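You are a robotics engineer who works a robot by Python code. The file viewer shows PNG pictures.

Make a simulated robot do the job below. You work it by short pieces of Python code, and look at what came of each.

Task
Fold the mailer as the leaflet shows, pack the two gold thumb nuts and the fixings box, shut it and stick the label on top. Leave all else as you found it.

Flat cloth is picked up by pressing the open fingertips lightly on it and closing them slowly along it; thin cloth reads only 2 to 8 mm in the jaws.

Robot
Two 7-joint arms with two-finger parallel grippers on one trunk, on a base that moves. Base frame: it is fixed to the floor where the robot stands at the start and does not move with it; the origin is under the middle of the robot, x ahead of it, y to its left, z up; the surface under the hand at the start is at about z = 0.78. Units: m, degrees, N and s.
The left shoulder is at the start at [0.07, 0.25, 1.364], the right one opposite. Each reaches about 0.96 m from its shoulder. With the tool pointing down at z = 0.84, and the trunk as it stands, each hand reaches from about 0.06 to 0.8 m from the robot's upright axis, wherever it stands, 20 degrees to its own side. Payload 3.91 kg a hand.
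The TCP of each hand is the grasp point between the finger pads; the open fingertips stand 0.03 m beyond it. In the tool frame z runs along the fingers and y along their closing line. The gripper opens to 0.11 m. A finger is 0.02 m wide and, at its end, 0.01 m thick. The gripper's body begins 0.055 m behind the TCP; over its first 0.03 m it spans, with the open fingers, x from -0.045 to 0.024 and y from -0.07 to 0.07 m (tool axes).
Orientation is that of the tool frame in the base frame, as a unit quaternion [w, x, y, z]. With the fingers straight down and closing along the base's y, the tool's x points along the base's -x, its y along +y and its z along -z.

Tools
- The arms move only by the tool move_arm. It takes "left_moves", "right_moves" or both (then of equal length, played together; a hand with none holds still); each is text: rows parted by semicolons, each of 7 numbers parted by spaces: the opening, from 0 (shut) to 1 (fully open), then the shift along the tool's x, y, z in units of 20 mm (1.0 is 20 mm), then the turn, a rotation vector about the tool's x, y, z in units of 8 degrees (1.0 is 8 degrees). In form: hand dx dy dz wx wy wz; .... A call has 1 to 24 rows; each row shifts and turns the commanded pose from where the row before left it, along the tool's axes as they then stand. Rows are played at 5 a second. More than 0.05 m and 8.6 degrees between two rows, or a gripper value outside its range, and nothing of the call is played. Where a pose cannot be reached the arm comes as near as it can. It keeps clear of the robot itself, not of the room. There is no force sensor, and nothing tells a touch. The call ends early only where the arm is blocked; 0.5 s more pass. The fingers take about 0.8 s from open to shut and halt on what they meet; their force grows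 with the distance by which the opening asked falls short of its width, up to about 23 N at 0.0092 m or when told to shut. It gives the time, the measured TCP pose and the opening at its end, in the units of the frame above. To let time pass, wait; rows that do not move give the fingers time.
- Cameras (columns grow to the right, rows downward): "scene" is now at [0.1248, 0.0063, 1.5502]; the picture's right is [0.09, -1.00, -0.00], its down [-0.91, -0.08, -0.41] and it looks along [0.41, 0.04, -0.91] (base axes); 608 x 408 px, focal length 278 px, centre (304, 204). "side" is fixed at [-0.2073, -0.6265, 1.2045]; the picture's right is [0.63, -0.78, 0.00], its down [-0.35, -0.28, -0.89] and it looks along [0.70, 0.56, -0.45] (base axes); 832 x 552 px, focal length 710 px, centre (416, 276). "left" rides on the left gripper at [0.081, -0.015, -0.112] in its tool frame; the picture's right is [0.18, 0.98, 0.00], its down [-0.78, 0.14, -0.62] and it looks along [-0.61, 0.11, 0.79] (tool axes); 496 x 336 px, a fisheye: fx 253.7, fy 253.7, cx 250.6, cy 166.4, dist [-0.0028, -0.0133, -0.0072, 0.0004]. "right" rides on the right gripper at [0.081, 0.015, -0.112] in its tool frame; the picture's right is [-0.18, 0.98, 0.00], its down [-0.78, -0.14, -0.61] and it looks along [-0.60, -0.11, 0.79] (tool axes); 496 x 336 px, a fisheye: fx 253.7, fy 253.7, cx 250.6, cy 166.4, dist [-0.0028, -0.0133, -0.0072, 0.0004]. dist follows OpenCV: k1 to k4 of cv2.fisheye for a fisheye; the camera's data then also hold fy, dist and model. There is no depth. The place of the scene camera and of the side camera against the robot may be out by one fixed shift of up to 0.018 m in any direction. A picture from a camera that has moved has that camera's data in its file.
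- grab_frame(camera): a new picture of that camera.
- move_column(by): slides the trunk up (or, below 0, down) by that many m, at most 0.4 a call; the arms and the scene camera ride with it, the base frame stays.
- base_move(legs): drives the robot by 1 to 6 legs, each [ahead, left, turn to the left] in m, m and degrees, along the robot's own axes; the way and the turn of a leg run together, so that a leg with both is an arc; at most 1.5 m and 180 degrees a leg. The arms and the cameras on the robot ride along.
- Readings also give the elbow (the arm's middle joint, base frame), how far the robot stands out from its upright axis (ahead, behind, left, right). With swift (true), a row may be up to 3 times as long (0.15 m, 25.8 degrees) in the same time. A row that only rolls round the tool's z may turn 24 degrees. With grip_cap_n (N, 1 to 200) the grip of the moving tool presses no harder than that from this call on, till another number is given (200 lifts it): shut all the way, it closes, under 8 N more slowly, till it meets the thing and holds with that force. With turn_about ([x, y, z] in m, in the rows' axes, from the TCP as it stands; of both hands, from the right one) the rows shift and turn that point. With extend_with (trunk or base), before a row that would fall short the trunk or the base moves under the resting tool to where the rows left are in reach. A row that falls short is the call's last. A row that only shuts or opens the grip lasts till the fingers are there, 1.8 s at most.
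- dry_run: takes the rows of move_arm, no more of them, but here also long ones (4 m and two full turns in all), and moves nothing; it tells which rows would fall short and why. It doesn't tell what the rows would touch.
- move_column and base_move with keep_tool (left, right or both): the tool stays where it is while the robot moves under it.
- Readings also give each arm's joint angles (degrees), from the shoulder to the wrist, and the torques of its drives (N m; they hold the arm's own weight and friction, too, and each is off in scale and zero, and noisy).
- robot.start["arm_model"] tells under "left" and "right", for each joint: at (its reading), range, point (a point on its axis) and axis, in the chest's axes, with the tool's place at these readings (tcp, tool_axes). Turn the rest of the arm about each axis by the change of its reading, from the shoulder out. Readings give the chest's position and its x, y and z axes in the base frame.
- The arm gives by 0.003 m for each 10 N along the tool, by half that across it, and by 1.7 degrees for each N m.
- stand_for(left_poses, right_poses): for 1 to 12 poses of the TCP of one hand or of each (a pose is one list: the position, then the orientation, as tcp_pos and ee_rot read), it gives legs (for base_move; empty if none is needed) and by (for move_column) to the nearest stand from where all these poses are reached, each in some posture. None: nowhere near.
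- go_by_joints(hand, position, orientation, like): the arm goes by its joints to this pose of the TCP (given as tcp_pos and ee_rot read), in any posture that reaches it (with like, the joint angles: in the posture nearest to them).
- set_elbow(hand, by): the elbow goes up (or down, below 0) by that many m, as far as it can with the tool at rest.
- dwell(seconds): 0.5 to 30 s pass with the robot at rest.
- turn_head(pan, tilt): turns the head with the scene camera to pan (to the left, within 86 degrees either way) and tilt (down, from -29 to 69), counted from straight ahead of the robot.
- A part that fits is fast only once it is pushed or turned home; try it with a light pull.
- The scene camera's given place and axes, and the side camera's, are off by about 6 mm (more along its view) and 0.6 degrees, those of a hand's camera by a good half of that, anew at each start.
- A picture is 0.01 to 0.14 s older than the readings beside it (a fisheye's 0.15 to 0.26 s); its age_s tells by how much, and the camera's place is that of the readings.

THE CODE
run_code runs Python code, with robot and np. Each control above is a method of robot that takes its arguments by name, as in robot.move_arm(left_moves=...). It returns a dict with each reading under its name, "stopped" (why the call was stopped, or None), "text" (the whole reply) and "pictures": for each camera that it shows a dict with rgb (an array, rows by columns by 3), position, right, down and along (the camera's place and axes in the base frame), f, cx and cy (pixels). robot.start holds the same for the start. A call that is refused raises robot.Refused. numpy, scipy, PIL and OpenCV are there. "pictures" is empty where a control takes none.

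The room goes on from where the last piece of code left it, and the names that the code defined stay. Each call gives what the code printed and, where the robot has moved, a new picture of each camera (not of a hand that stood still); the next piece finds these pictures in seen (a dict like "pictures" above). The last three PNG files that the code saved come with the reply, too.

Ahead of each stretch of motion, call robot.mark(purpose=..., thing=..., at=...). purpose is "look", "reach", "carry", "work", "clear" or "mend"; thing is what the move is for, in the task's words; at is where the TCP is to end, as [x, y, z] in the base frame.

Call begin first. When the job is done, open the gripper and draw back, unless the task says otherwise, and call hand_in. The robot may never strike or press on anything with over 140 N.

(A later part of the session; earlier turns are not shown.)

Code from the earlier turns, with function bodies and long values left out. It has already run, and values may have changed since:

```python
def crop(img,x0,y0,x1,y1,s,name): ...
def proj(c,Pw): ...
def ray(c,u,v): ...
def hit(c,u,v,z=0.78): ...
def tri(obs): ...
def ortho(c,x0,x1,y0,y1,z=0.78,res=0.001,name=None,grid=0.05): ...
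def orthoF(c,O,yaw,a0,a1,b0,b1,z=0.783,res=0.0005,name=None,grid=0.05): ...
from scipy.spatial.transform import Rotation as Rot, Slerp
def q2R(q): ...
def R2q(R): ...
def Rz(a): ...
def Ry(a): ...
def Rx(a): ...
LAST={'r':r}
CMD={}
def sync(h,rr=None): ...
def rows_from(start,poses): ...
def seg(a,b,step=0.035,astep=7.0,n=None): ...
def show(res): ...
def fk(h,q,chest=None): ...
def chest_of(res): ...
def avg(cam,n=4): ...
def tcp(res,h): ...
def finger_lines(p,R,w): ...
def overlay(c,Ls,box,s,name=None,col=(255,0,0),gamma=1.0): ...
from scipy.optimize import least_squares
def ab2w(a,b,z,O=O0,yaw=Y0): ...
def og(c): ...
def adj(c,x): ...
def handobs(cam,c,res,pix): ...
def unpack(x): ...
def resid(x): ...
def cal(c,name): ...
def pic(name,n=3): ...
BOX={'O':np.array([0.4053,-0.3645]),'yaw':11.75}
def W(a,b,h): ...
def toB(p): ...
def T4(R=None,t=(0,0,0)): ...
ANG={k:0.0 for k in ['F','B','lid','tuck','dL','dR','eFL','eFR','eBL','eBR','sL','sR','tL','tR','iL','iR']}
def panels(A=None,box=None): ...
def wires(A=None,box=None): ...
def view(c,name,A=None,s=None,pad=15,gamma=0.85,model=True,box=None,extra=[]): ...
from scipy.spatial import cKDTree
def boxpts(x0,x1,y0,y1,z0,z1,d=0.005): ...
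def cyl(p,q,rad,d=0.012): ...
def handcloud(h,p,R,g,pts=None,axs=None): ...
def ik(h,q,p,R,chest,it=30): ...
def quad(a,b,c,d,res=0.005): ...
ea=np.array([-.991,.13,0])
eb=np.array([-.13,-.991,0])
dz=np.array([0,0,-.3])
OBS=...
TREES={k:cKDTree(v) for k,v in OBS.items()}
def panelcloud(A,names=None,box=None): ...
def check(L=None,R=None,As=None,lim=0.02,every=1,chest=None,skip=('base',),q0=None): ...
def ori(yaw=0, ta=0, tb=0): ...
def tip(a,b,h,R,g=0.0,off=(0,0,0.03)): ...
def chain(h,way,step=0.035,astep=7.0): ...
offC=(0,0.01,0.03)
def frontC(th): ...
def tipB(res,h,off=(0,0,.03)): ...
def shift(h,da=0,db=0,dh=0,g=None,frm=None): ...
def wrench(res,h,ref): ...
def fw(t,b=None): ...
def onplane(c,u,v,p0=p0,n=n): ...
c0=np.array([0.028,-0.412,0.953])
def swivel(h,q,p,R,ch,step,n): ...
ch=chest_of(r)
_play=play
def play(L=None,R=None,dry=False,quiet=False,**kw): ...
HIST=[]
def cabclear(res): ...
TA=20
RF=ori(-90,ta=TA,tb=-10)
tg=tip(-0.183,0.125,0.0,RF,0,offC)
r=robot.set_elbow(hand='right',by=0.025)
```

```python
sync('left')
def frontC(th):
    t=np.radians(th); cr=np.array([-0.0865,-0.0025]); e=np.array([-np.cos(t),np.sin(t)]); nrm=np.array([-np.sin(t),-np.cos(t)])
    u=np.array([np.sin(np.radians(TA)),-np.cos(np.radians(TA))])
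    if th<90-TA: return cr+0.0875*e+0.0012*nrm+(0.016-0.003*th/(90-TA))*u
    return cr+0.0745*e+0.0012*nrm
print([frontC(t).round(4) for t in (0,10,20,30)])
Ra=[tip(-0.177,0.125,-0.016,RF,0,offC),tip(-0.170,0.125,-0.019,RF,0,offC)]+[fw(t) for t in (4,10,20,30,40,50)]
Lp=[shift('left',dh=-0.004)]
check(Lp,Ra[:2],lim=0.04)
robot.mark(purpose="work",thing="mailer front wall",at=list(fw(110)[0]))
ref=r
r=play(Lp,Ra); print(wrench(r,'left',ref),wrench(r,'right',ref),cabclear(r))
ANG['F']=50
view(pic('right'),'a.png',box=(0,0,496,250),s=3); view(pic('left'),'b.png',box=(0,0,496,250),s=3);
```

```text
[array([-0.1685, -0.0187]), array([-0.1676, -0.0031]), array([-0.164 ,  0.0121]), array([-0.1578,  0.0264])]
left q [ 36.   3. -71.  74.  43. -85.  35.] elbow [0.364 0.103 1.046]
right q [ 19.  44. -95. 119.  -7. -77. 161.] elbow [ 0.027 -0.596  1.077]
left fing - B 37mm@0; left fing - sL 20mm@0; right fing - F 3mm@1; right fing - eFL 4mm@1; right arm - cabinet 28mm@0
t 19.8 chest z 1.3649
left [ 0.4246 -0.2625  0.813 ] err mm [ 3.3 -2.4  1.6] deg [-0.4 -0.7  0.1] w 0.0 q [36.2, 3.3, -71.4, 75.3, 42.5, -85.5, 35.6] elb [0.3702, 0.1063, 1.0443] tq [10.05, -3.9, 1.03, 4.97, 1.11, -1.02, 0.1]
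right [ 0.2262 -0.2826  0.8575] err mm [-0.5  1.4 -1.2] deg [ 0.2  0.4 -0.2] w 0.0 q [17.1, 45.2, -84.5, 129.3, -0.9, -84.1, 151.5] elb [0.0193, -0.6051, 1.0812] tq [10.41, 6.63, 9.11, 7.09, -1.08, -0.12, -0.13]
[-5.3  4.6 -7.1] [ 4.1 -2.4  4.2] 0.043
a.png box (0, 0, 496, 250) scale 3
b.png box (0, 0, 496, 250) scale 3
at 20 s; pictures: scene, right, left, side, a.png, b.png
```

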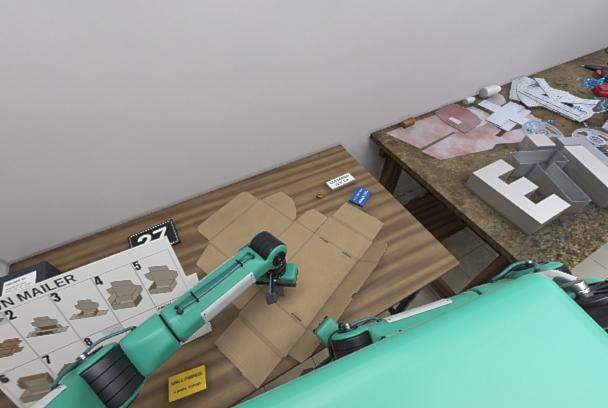

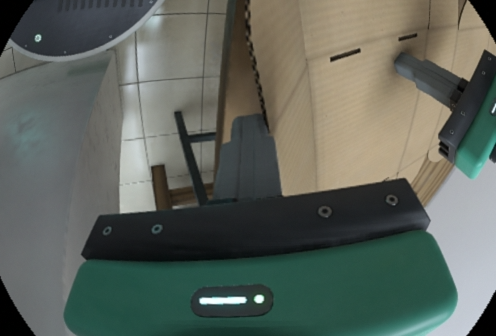

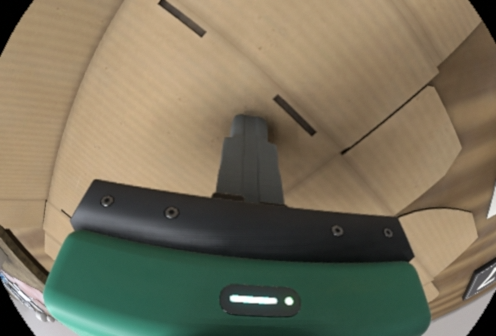

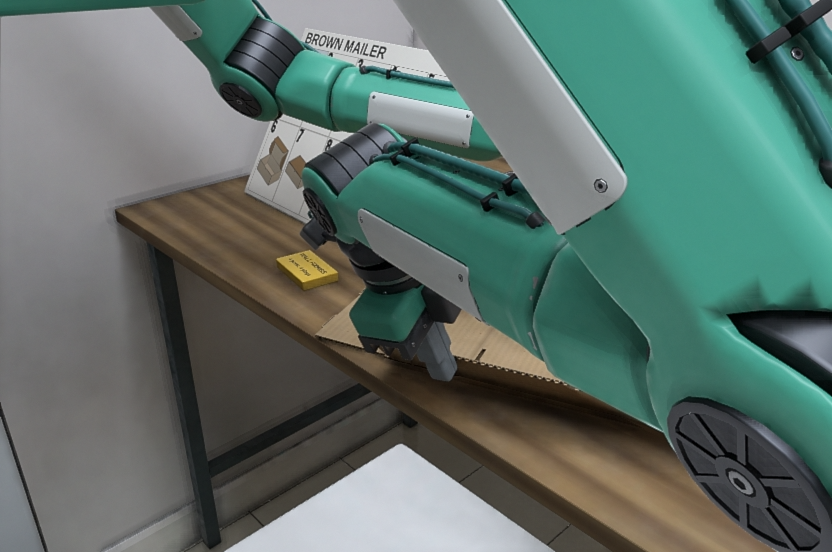

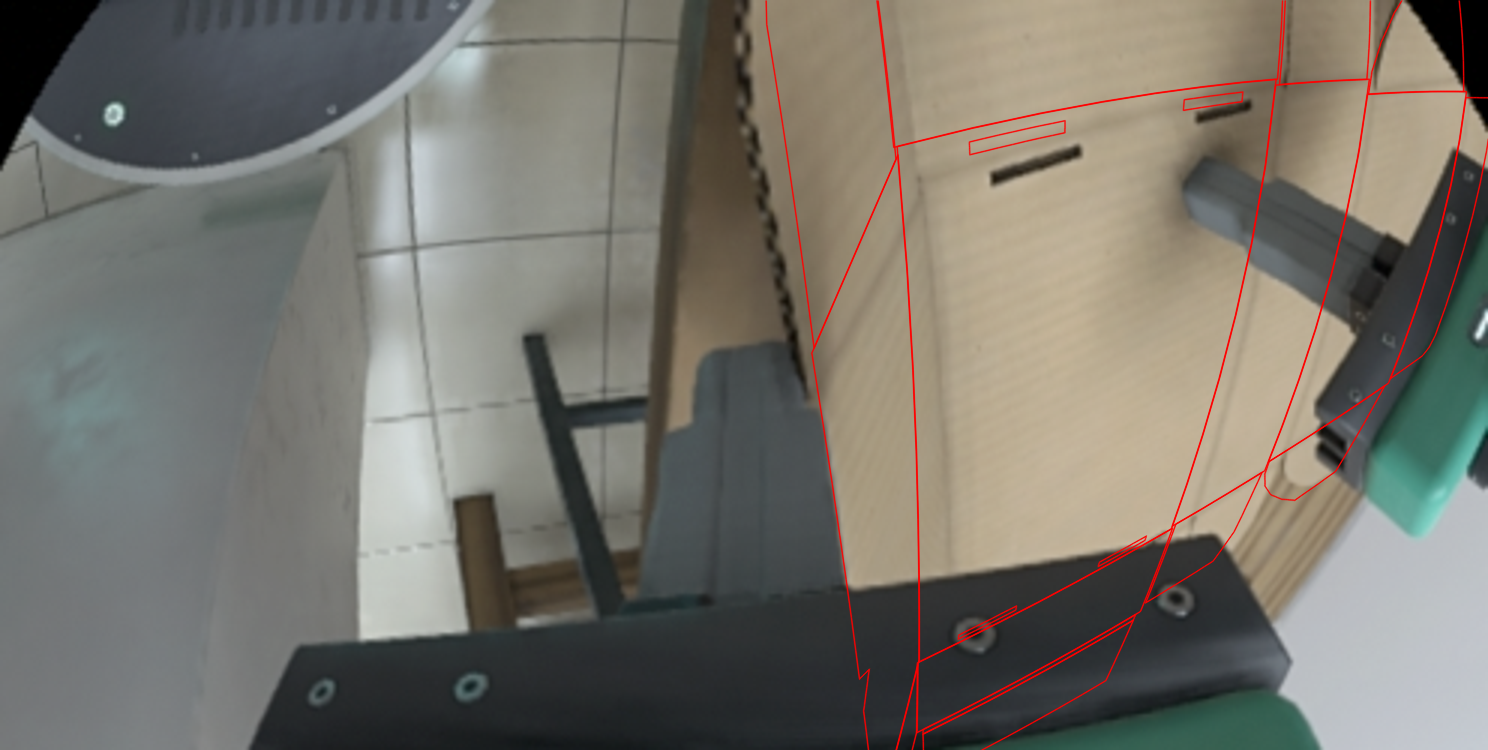

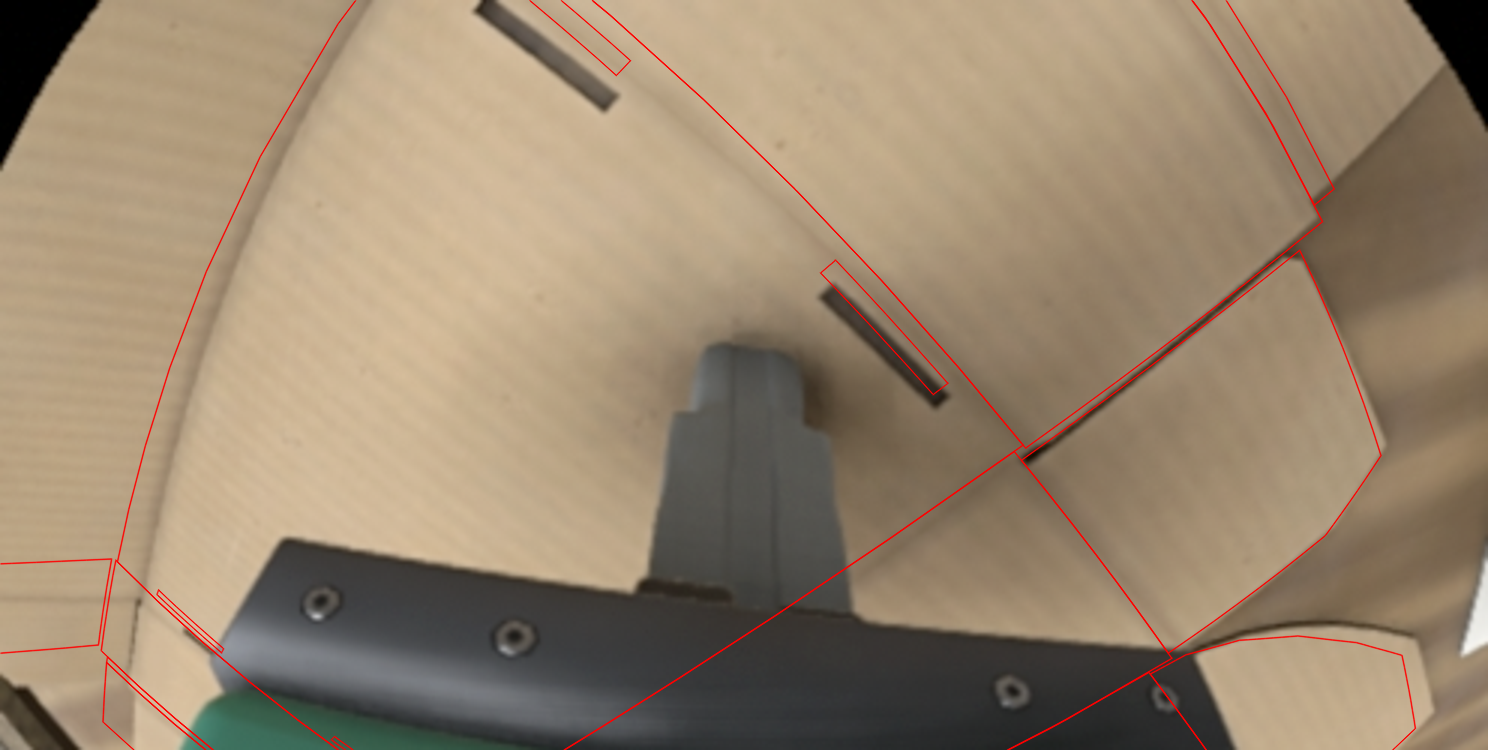

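```python
_panels=panels
def fit(obsl,names,A=None,sig={},apply=True):
    # obsl: (camera, panel, (x,y), (u,v))
    A0={**ANG,**(A or {})}
    def mk(x):
        b={'O':BOX['O'].copy(),'yaw':BOX['yaw']}; a=dict(A0)
        for n,v in zip(names,x):
            if n=='x': b['O'][0]+=v*1e-3
            elif n=='y': b['O'][1]+=v*1e-3
            elif n=='yaw': b['yaw']+=v
            else: a[n]+=v
        return a,b
    def f(x):
        a,b=mk(x); pn=panels(a,b); o=[]
        for c,p,xy,uv in obsl: o+=list(proj(c,(pn['M'+p]@[xy[0],xy[1],0,1])[:3])-uv)
        return np.array(o+list(x*0.01))
    so=least_squares(f,np.zeros(len(names)),loss='soft_l1'); a,b=mk(so.x)
    print(dict(zip(names,so.x.round(1))),'res',so.fun[:-len(names)].round(1))
    if apply: BOX.update(b); ANG.update(a); print(BOX,{k:round(v) for k,v in ANG.items() if v})
def px(X,Y,s=3,x0=0,y0=0): return np.array([x0+X/s,y0+Y/s])
cR=pic('right'); cL=pic('left'); cS=pic('scene')
fit([(cR,'base',(-.0457,.1265),px(1036,165)),(cR,'base',(.0457,.1265),px(1224,111)),
     (cL,'base',(-.028,.1265),px(611,103)),(cL,'base',(.028,.1265),px(826,292)),(cL,'base',(.0635,.1265),px(941,403)),
     (cL,'eBL',(.082,-.07),px(1386,447)),(cL,'base',(-.0865,-.1325),px(138,600)),(cL,'dL',(.079,-.074),px(1415,637))],['x','y','yaw'])
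view(cS,'a.png'); view(cR,'b.png',box=(0,0,496,250),s=3); view(pic('side'),'c.png',box=(300,270,700,480),s=3);
```

```text
{'x': np.float64(10.8), 'y': np.float64(-3.2), 'yaw': np.float64(3.0)} res [-2.6 -2.3 -1.8 -1.2  0.1  0.6 -0.7 -0.4  0.   0.7 -0.1 -0.1  1.3  0.
  0.5  1.6]
{'O': array([ 0.41608173, -0.3677284 ]), 'yaw': np.float64(14.715383939507511)} {'F': 50}
a.png box (180, 176, 402, 404) scale 4
b.png box (0, 0, 496, 250) scale 3
c.png box (300, 270, 700, 480) scale 3
at 20 s; pictures: a.png, b.png, c.png
```

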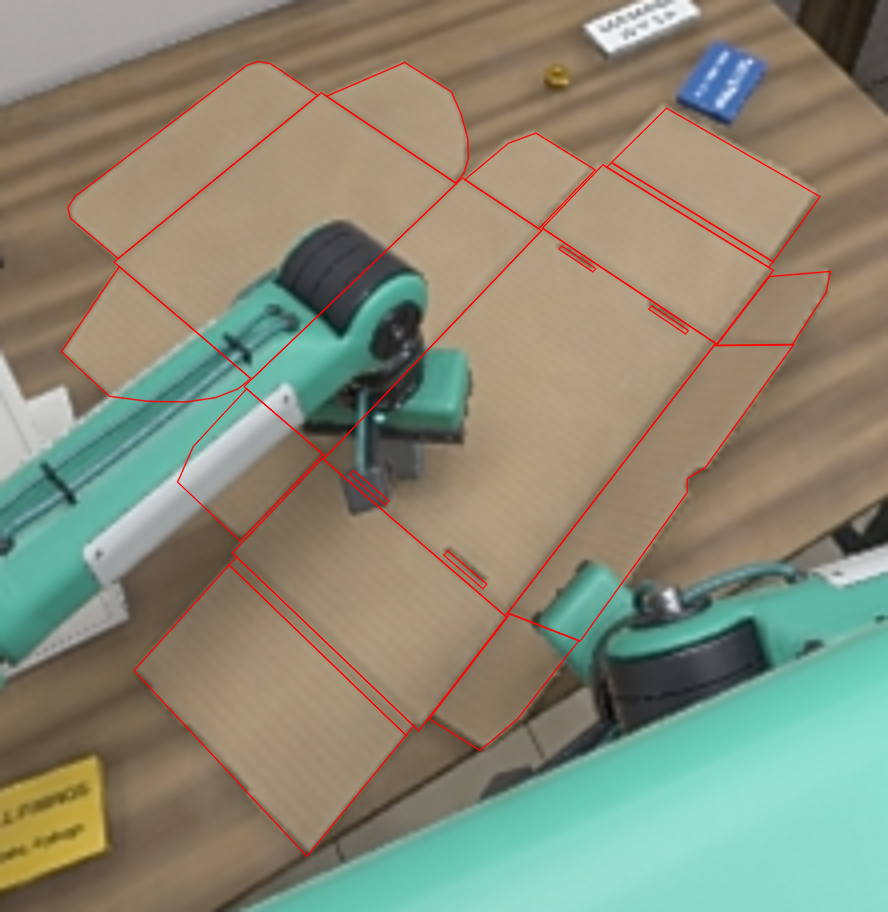

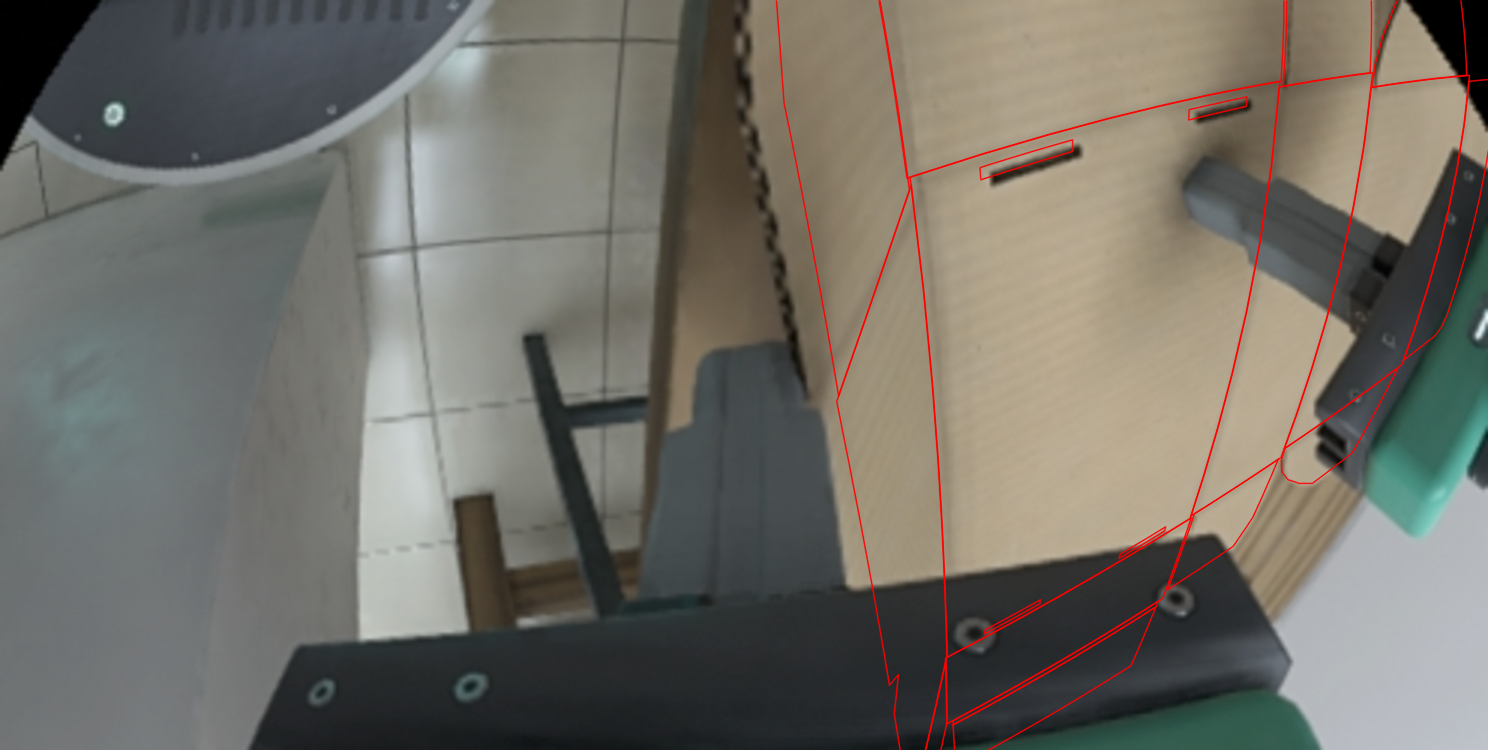

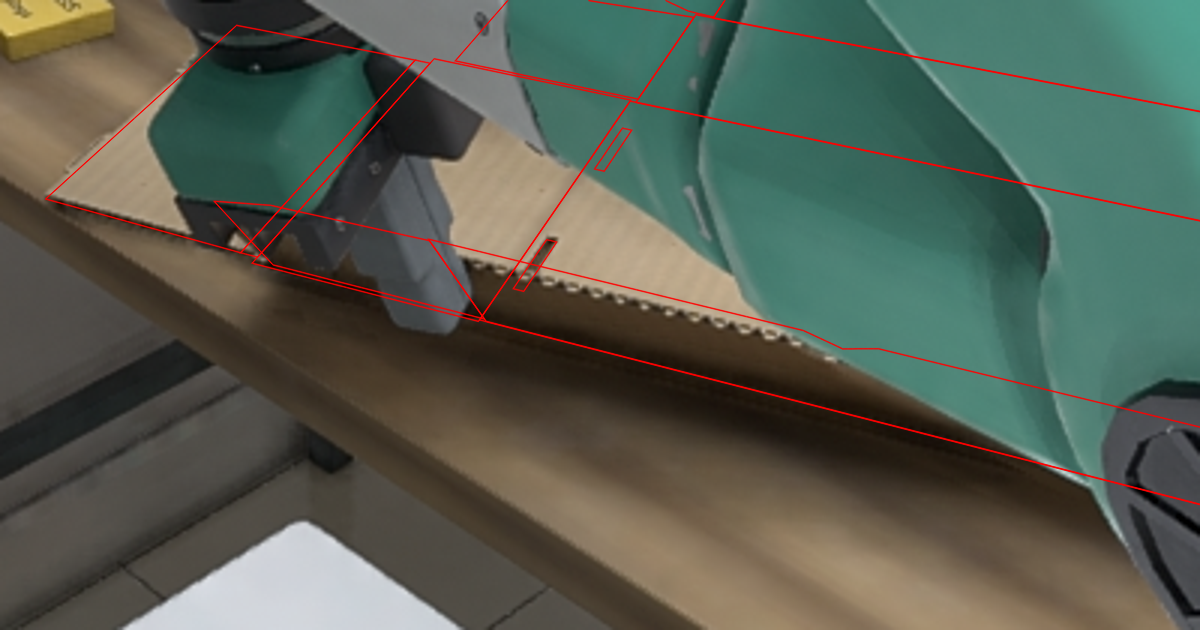

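```python
Cn=toB(CMD['right'][0]+CMD['right'][1].apply(offC)); print('C',Cn, 'holder',tipB(r,'left'))
u=np.array([np.sin(np.radians(TA)),-np.cos(np.radians(TA))]); cr=np.array([-0.0865,-0.0025])
def Eo(th):
    t=np.radians(th); return cr+0.0875*np.array([-np.cos(t),np.sin(t)])+0.0012*np.array([-np.sin(t),-np.cos(t)])
for th in (40,42,44,46,48):
    v=Cn[[0,2]]-Eo(th); print(th,'d',v@u,'gap',v@[u[1],-u[0]])
```

```text
C [-0.14265515  0.12290086  0.05073609] holder [ 0.03112657  0.09954205 -0.00035286]
40 d 0.005945469049091971 gap -0.010228460803361698
42 d 0.00746279471776664 gap -0.007577529174016511
44 d 0.008886679892983808 gap -0.00487525851842363
46 d 0.010215389789990205 gap -0.0021249411371239914
48 d 0.011447305580448397 gap 0.0006700721318072127
at 20 s; pictures: none, as the robot has not moved
```

```python
def fC(th):
    t=np.radians(th)
    if th<90-TA: return Eo(th)+0.011*u
    return cr+(0.0765-0.003*min(1,(th-70)/30))*np.array([-np.cos(t),np.sin(t)])+0.0012*np.array([-np.sin(t),-np.cos(t)])
RF=CMD['right'][1]
def fw(t): return tip(fC(t)[0],0.123,fC(t)[1],RF,0,offC)
ths=[50,58,66,74,82,90,98,105,112]
Ra=[fw(t) for t in ths]; Lp=[shift('left',dh=-0.0015)]
check(Lp,Ra,As=[{'F':t} for t in ths],lim=0.03)
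```

```text
left q [ 36.   3. -71.  74.  43. -85.  35.] elbow [0.364 0.103 1.045]
right q [ 24.  38. -80. 124.   8. -87. 147.] elbow [ 0.077 -0.578  1.067]
left fing - sL 16mm@0; right fing - F 0mm@6; right fing - eFL 0mm@5; HANDS Lcam Rbody 2mm@8; left body - F 24mm@8; HANDS Lbody Rbody 25mm@8
at 20 s; pictures: none, as the robot has not moved
```

```python
def fw(t):
    k=np.clip((t-50)/55,0,1); Rr=Rz(BOX['yaw'])*Ry(-18*k)*Rz(-BOX['yaw'])*RF
    tt=np.radians(t); ta=20+18*k
    if t<90-ta: c=Eo(t)+0.011*np.array([np.sin(np.radians(ta)),-np.cos(np.radians(ta))])
    else: c=cr+(0.0765-0.003*np.clip((t-70)/30,0,1))*np.array([-np.cos(tt),np.sin(tt)])+0.0012*np.array([-np.sin(tt),-np.cos(tt)])
    return tip(c[0],0.123,c[1],Rr,0,offC)
Ra=[fw(t) for t in ths]
check(Lp,Ra,As=[{'F':t} for t in ths],lim=0.05)
```

```text
left q [ 36.   3. -71.  74.  43. -85.  35.] elbow [0.364 0.103 1.045]
right q [ 18.  42. -83. 124. -15. -73. 157.] elbow [ 0.032 -0.593  1.072]
left fing - B 40mm@0; left fing - sL 16mm@0; right fing - F 1mm@6; right fing - eFL 0mm@5; right arm - cabinet 32mm@8; HANDS Lcam Rbody 28mm@8; left body - F 24mm@8; HANDS Lbody Rfing 47mm@8
at 20 s; pictures: none, as the robot has not moved
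```

```python
robot.mark(purpose="work",thing="mailer front wall",at=list(Ra[-1][0]))
r=play(Lp,Ra); print(wrench(r,'left',ref),cabclear(r))
ANG['F']=112
view(pic('right'),'a.png',box=(0,0,496,250),s=3); view(pic('left'),'b.png',box=(0,0,496,250),s=3); view(pic('scene'),'c.png');
```

```text
t 22.0 chest z 1.365
left [ 0.424  -0.2631  0.8137] err mm [ 2.7 -3.   3.8] deg [-0.4 -0.7  0.1] w 0.0 q [36.1, 3.2, -71.5, 75.2, 42.4, -85.4, 35.6] elb [0.3658, 0.1055, 1.0463] tq [9.0, -3.96, 0.74, 3.64, 1.03, -0.88, 0.02]
right [ 0.3008 -0.264   0.8655] err mm [ 0.6  0.6 -1.4] deg [0.1 0.2 0.1] w 0.0 q [15.1, 42.2, -79.9, 124.2, -15.7, -72.3, 154.6] elb [0.0193, -0.5853, 1.0662] tq [8.6, 6.76, 8.56, 5.92, -0.49, -0.07, -0.06]
[ -5.1   3.8 -10.4] 0.028
a.png box (0, 0, 496, 250) scale 3
b.png box (0, 0, 496, 250) scale 3
c.png box (180, 176, 399, 404) scale 4
at 22 s; pictures: scene, right, side, a.png, b.png, c.png
```

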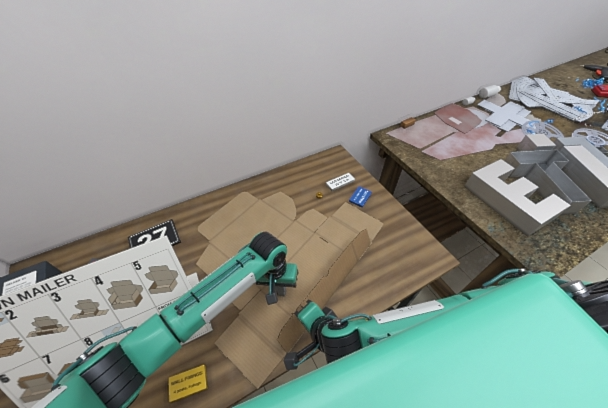

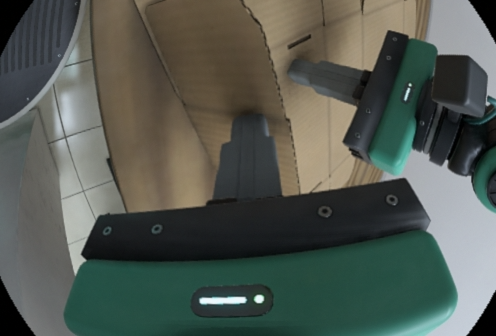

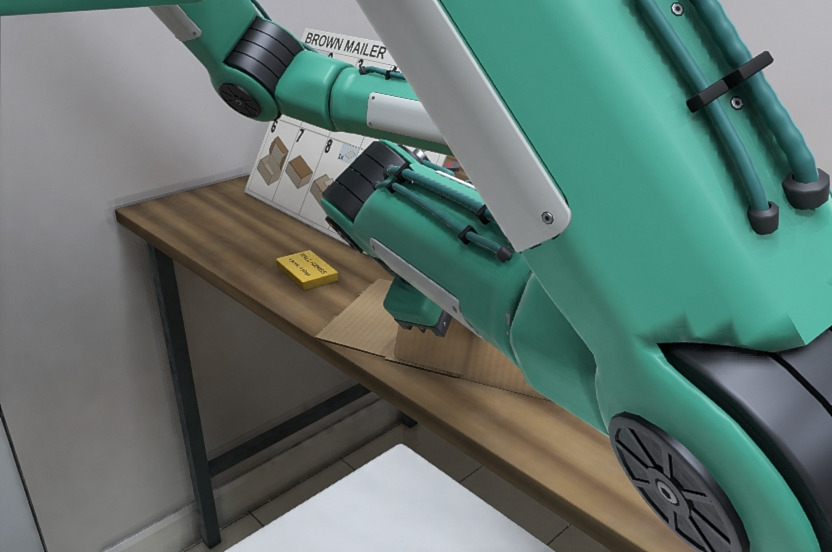

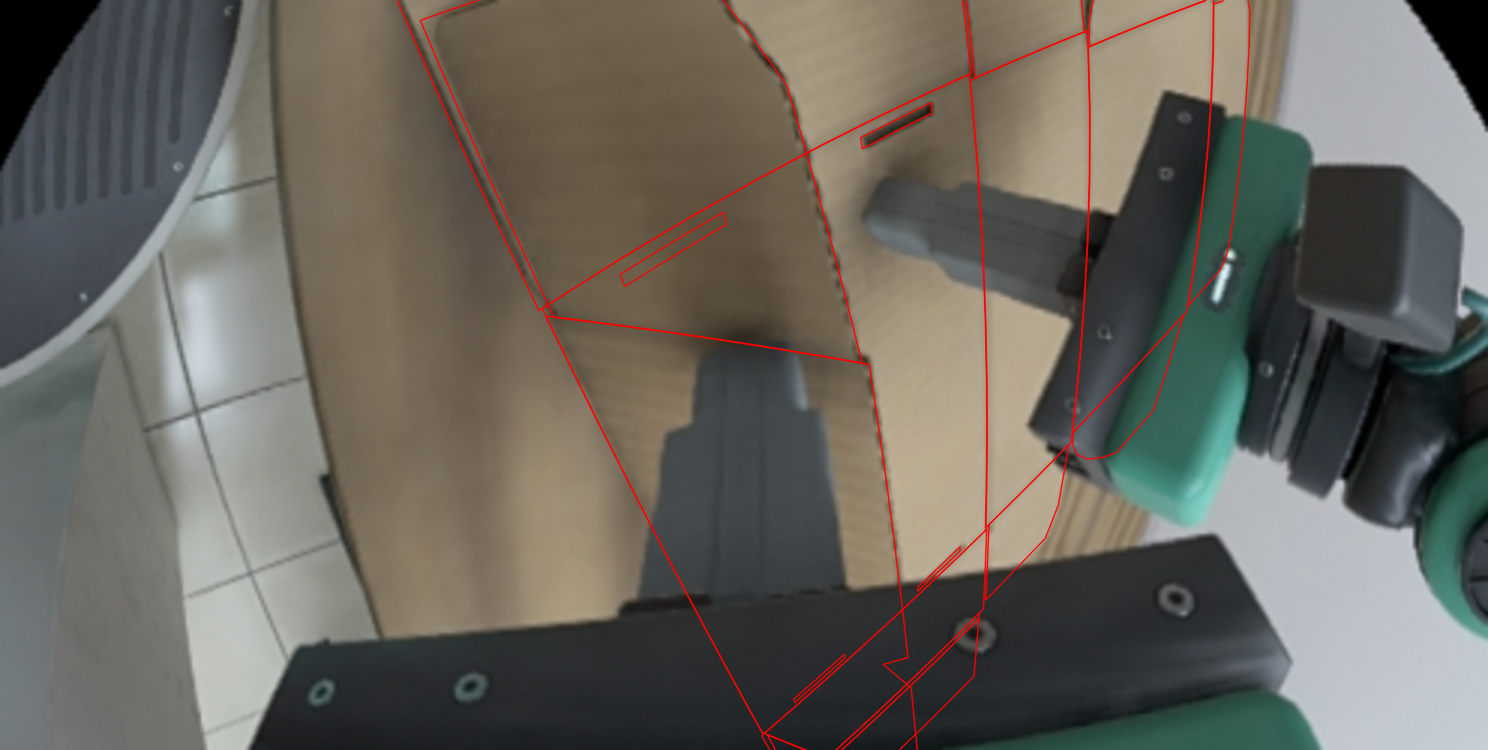

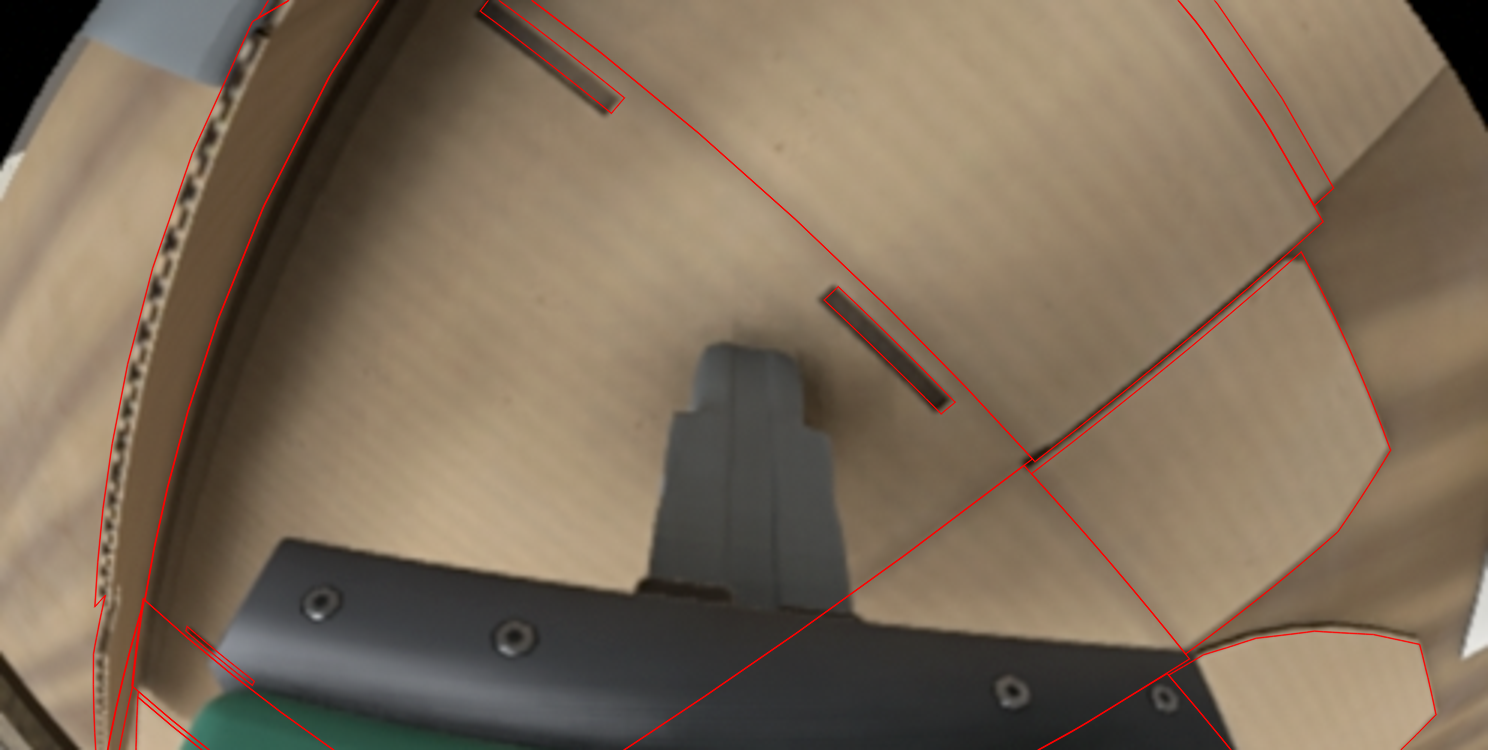

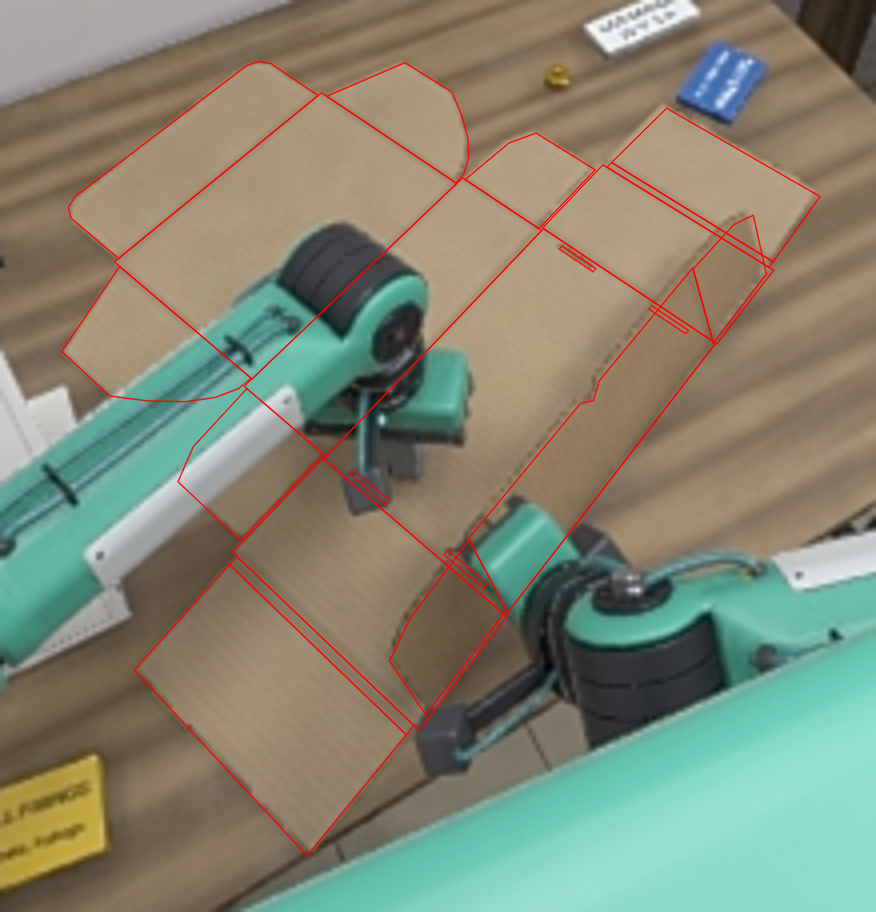

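```python
r112=r
def fw2(t,ta):
    Rr=Rz(BOX['yaw'])*Ry(-(ta-20))*Rz(-BOX['yaw'])*RF; tt=np.radians(t)
    c=cr+0.075*np.array([-np.cos(tt),np.sin(tt)])+0.0012*np.array([-np.sin(tt),-np.cos(tt)])
    return tip(c[0],0.123,c[1],Rr,0,offC)
Ra=[fw2(100,32),fw2(88,26),fw2(76,21)]
robot.mark(purpose="clear",thing="mailer front wall",at=list(Ra[-1][0]))
r=play(R=Ra); print(wrench(r,'left',r112),cabclear(r))
ANG['F']=90
view(pic('right'),'a.png',box=(0,0,496,250),s=3); view(pic('left'),'b.png',box=(0,0,496,250),s=3); view(pic('scene'),'c.png');
```

```text
t 23.0 chest z 1.3646
left [ 0.4239 -0.2631  0.8137] err mm [ 2.6 -3.   3.8] deg [-0.4 -0.7  0.1] w 0.0 q [36.1, 3.3, -71.5, 75.3, 42.4, -85.5, 35.6] elb [0.3658, 0.1055, 1.0463] tq [9.27, -3.89, 0.93, 3.37, 0.97, -0.69, -0.01]
right [ 0.262  -0.2732  0.8758] err mm [ 0.1  1.4 -1.8] deg [-0.1 -0.1  0.2] w 0.0 q [17.6, 41.9, -79.3, 129.0, 1.4, -86.7, 147.1] elb [0.0346, -0.5896, 1.0693] tq [8.39, 4.7, 8.42, 6.98, 0.18, -0.22, -0.04]
[ 0.4 -0.8 -0.6] 0.028
a.png box (0, 0, 496, 250) scale 3
b.png box (0, 0, 496, 250) scale 3
c.png box (180, 176, 399, 404) scale 4
at 23 s; pictures: scene, right, side, a.png, b.png, c.png
```

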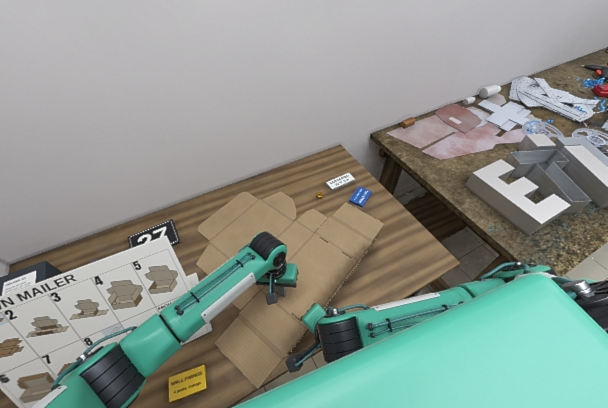

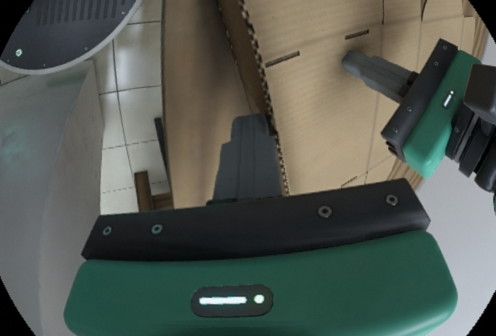

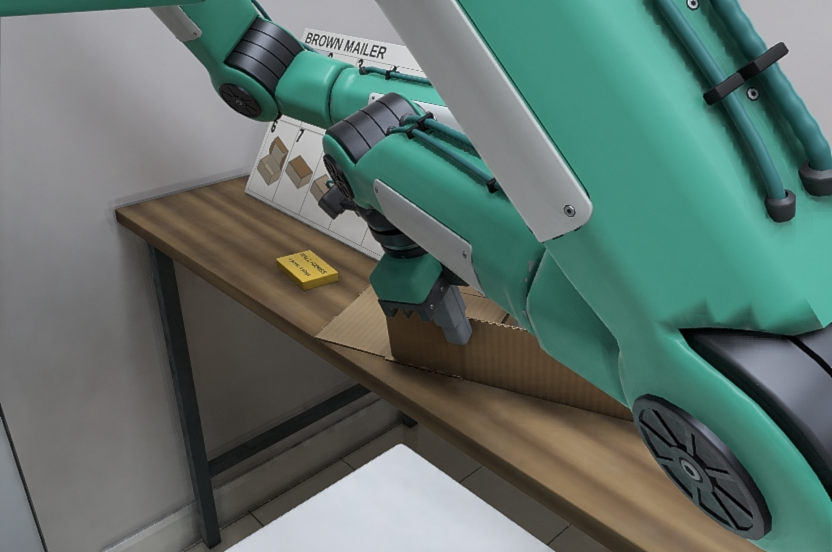

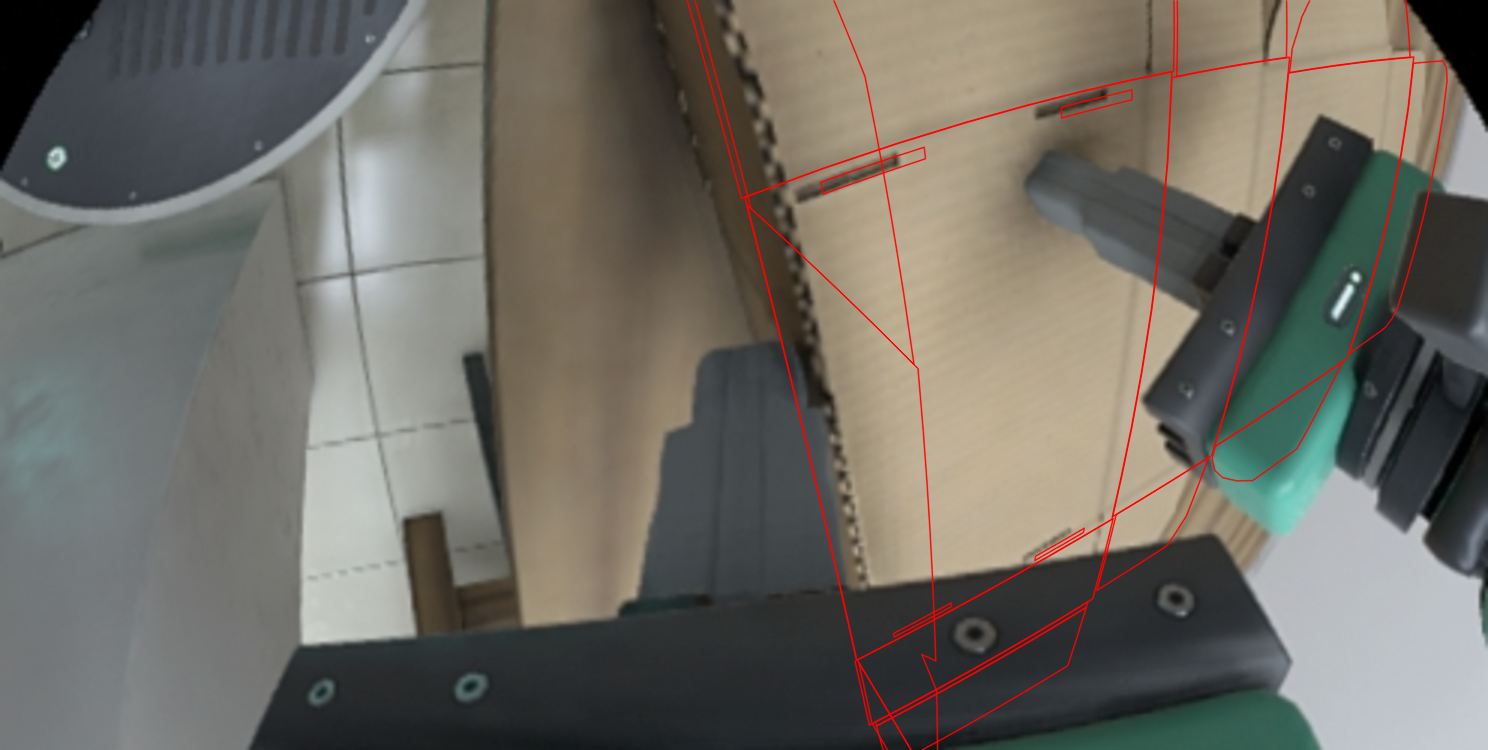

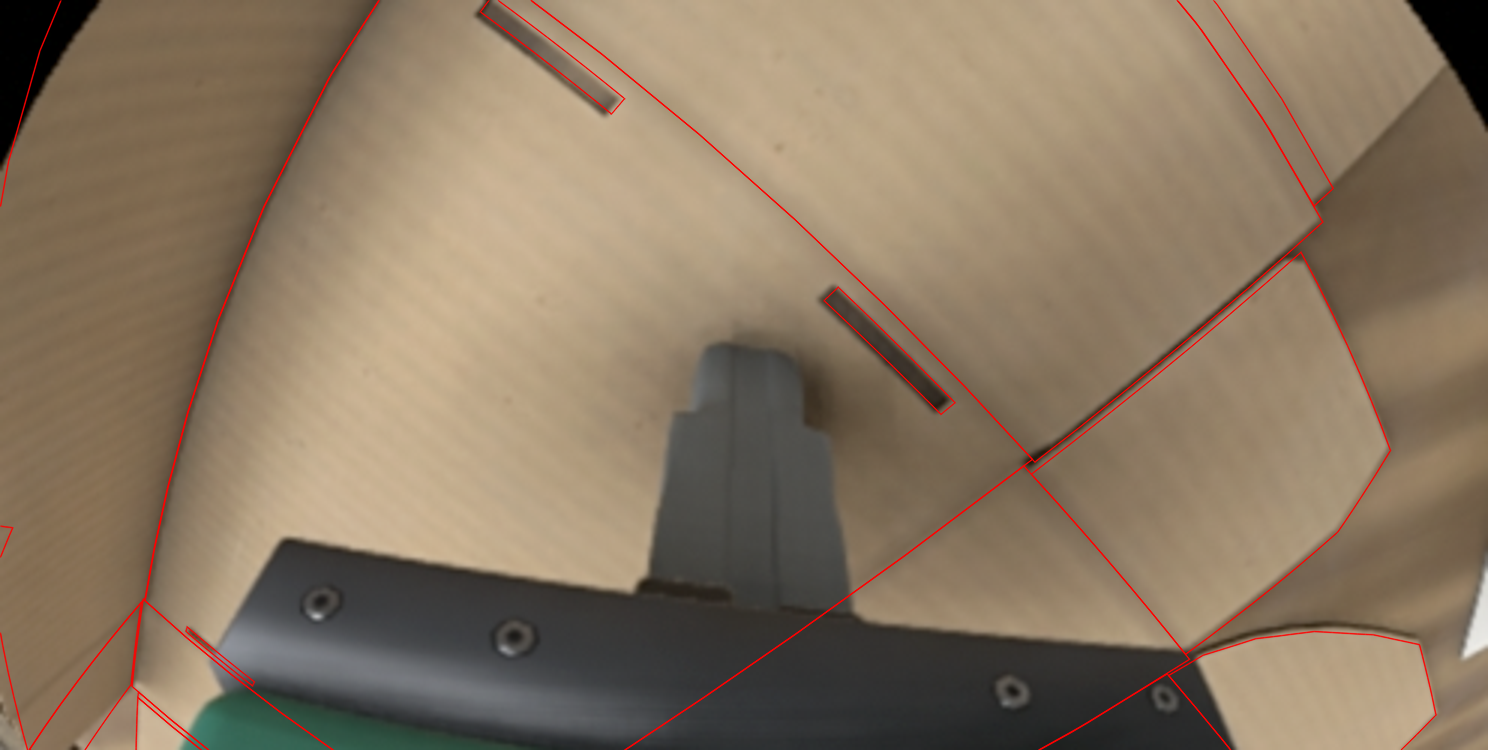

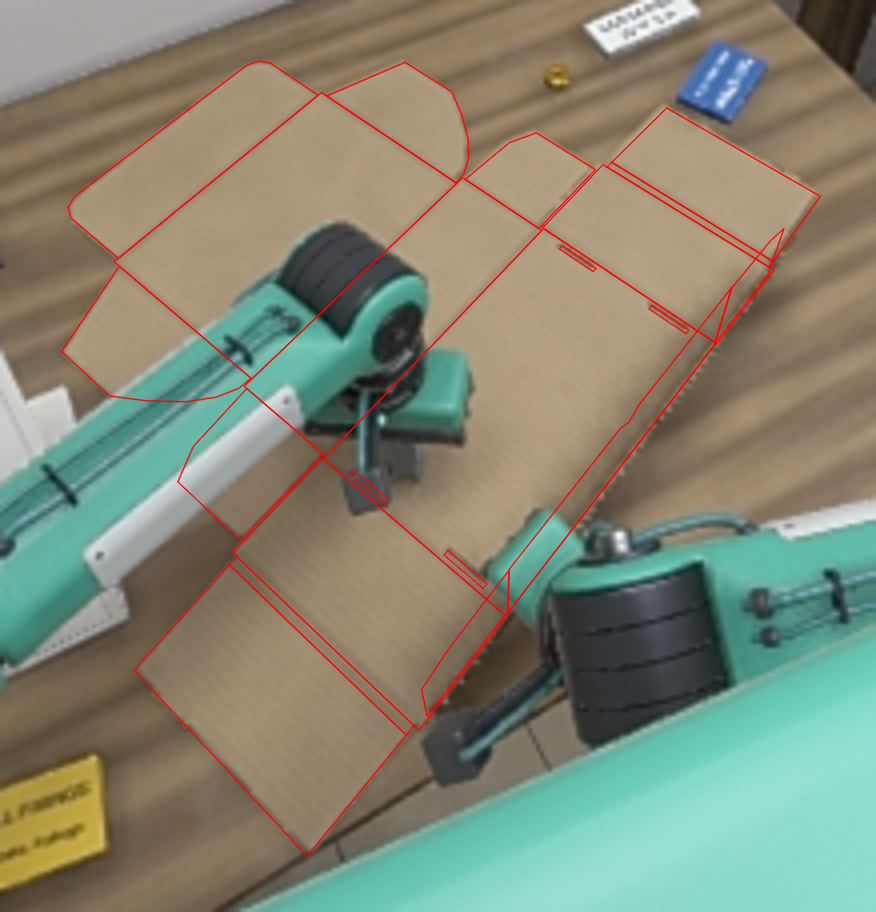

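```python
def fw3(t,ta):
    Rr=Rz(BOX['yaw'])*Ry(-(ta-20))*Rz(-BOX['yaw'])*RF
    c=Eo(t)+0.013*np.array([np.sin(np.radians(ta)),-np.cos(np.radians(ta))])
    return tip(c[0],0.123,c[1],Rr,0,offC)
Ra=[fw3(66,17),fw3(56,14),fw3(46,12)]
robot.mark(purpose="clear",thing="mailer front wall",at=list(Ra[-1][0]))
r=play(R=Ra); print(wrench(r,'left',r112),cabclear(r))
for i in range(3): 
    c=robot.grab_frame(camera='right'); print(c.get('time'),c['pictures']['right']['age_s'])
ANG['F']=70
view(pic('right'),'a.png',box=(0,0,496,250),s=3); view(pic('side'),'b.png',box=(300,270,700,480),s=3); view(pic('scene'),'c.png');
```

```text
t 24.2 chest z 1.3636
left [ 0.4236 -0.263   0.8137] err mm [ 2.3 -2.9  3.8] deg [-0.3 -0.6  0. ] w 0.0 q [36.1, 3.2, -71.4, 75.2, 42.5, -85.6, 35.6] elb [0.3658, 0.1055, 1.0463] tq [10.64, -4.74, 1.42, 3.44, 0.85, -0.49, 0.02]
right [ 0.226  -0.2805  0.8545] err mm [-1.5  3.2 -2.8] deg [-0.1 -0.1  0. ] w 0.0 q [15.7, 42.3, -79.4, 127.7, 6.6, -90.0, 145.3] elb [0.0251, -0.5887, 1.0668] tq [8.62, 6.38, 7.26, 7.03, 0.29, -0.15, -0.13]
[ 1.1 -2.   0.7] 0.027
None 0.216
None 0.216
None 0.216
a.png box (0, 0, 496, 250) scale 3
b.png box (300, 270, 700, 480) scale 3
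c.png box (180, 176, 399, 404) scale 4
at 24 s; pictures: scene, right, side, a.png, b.png, c.png
```

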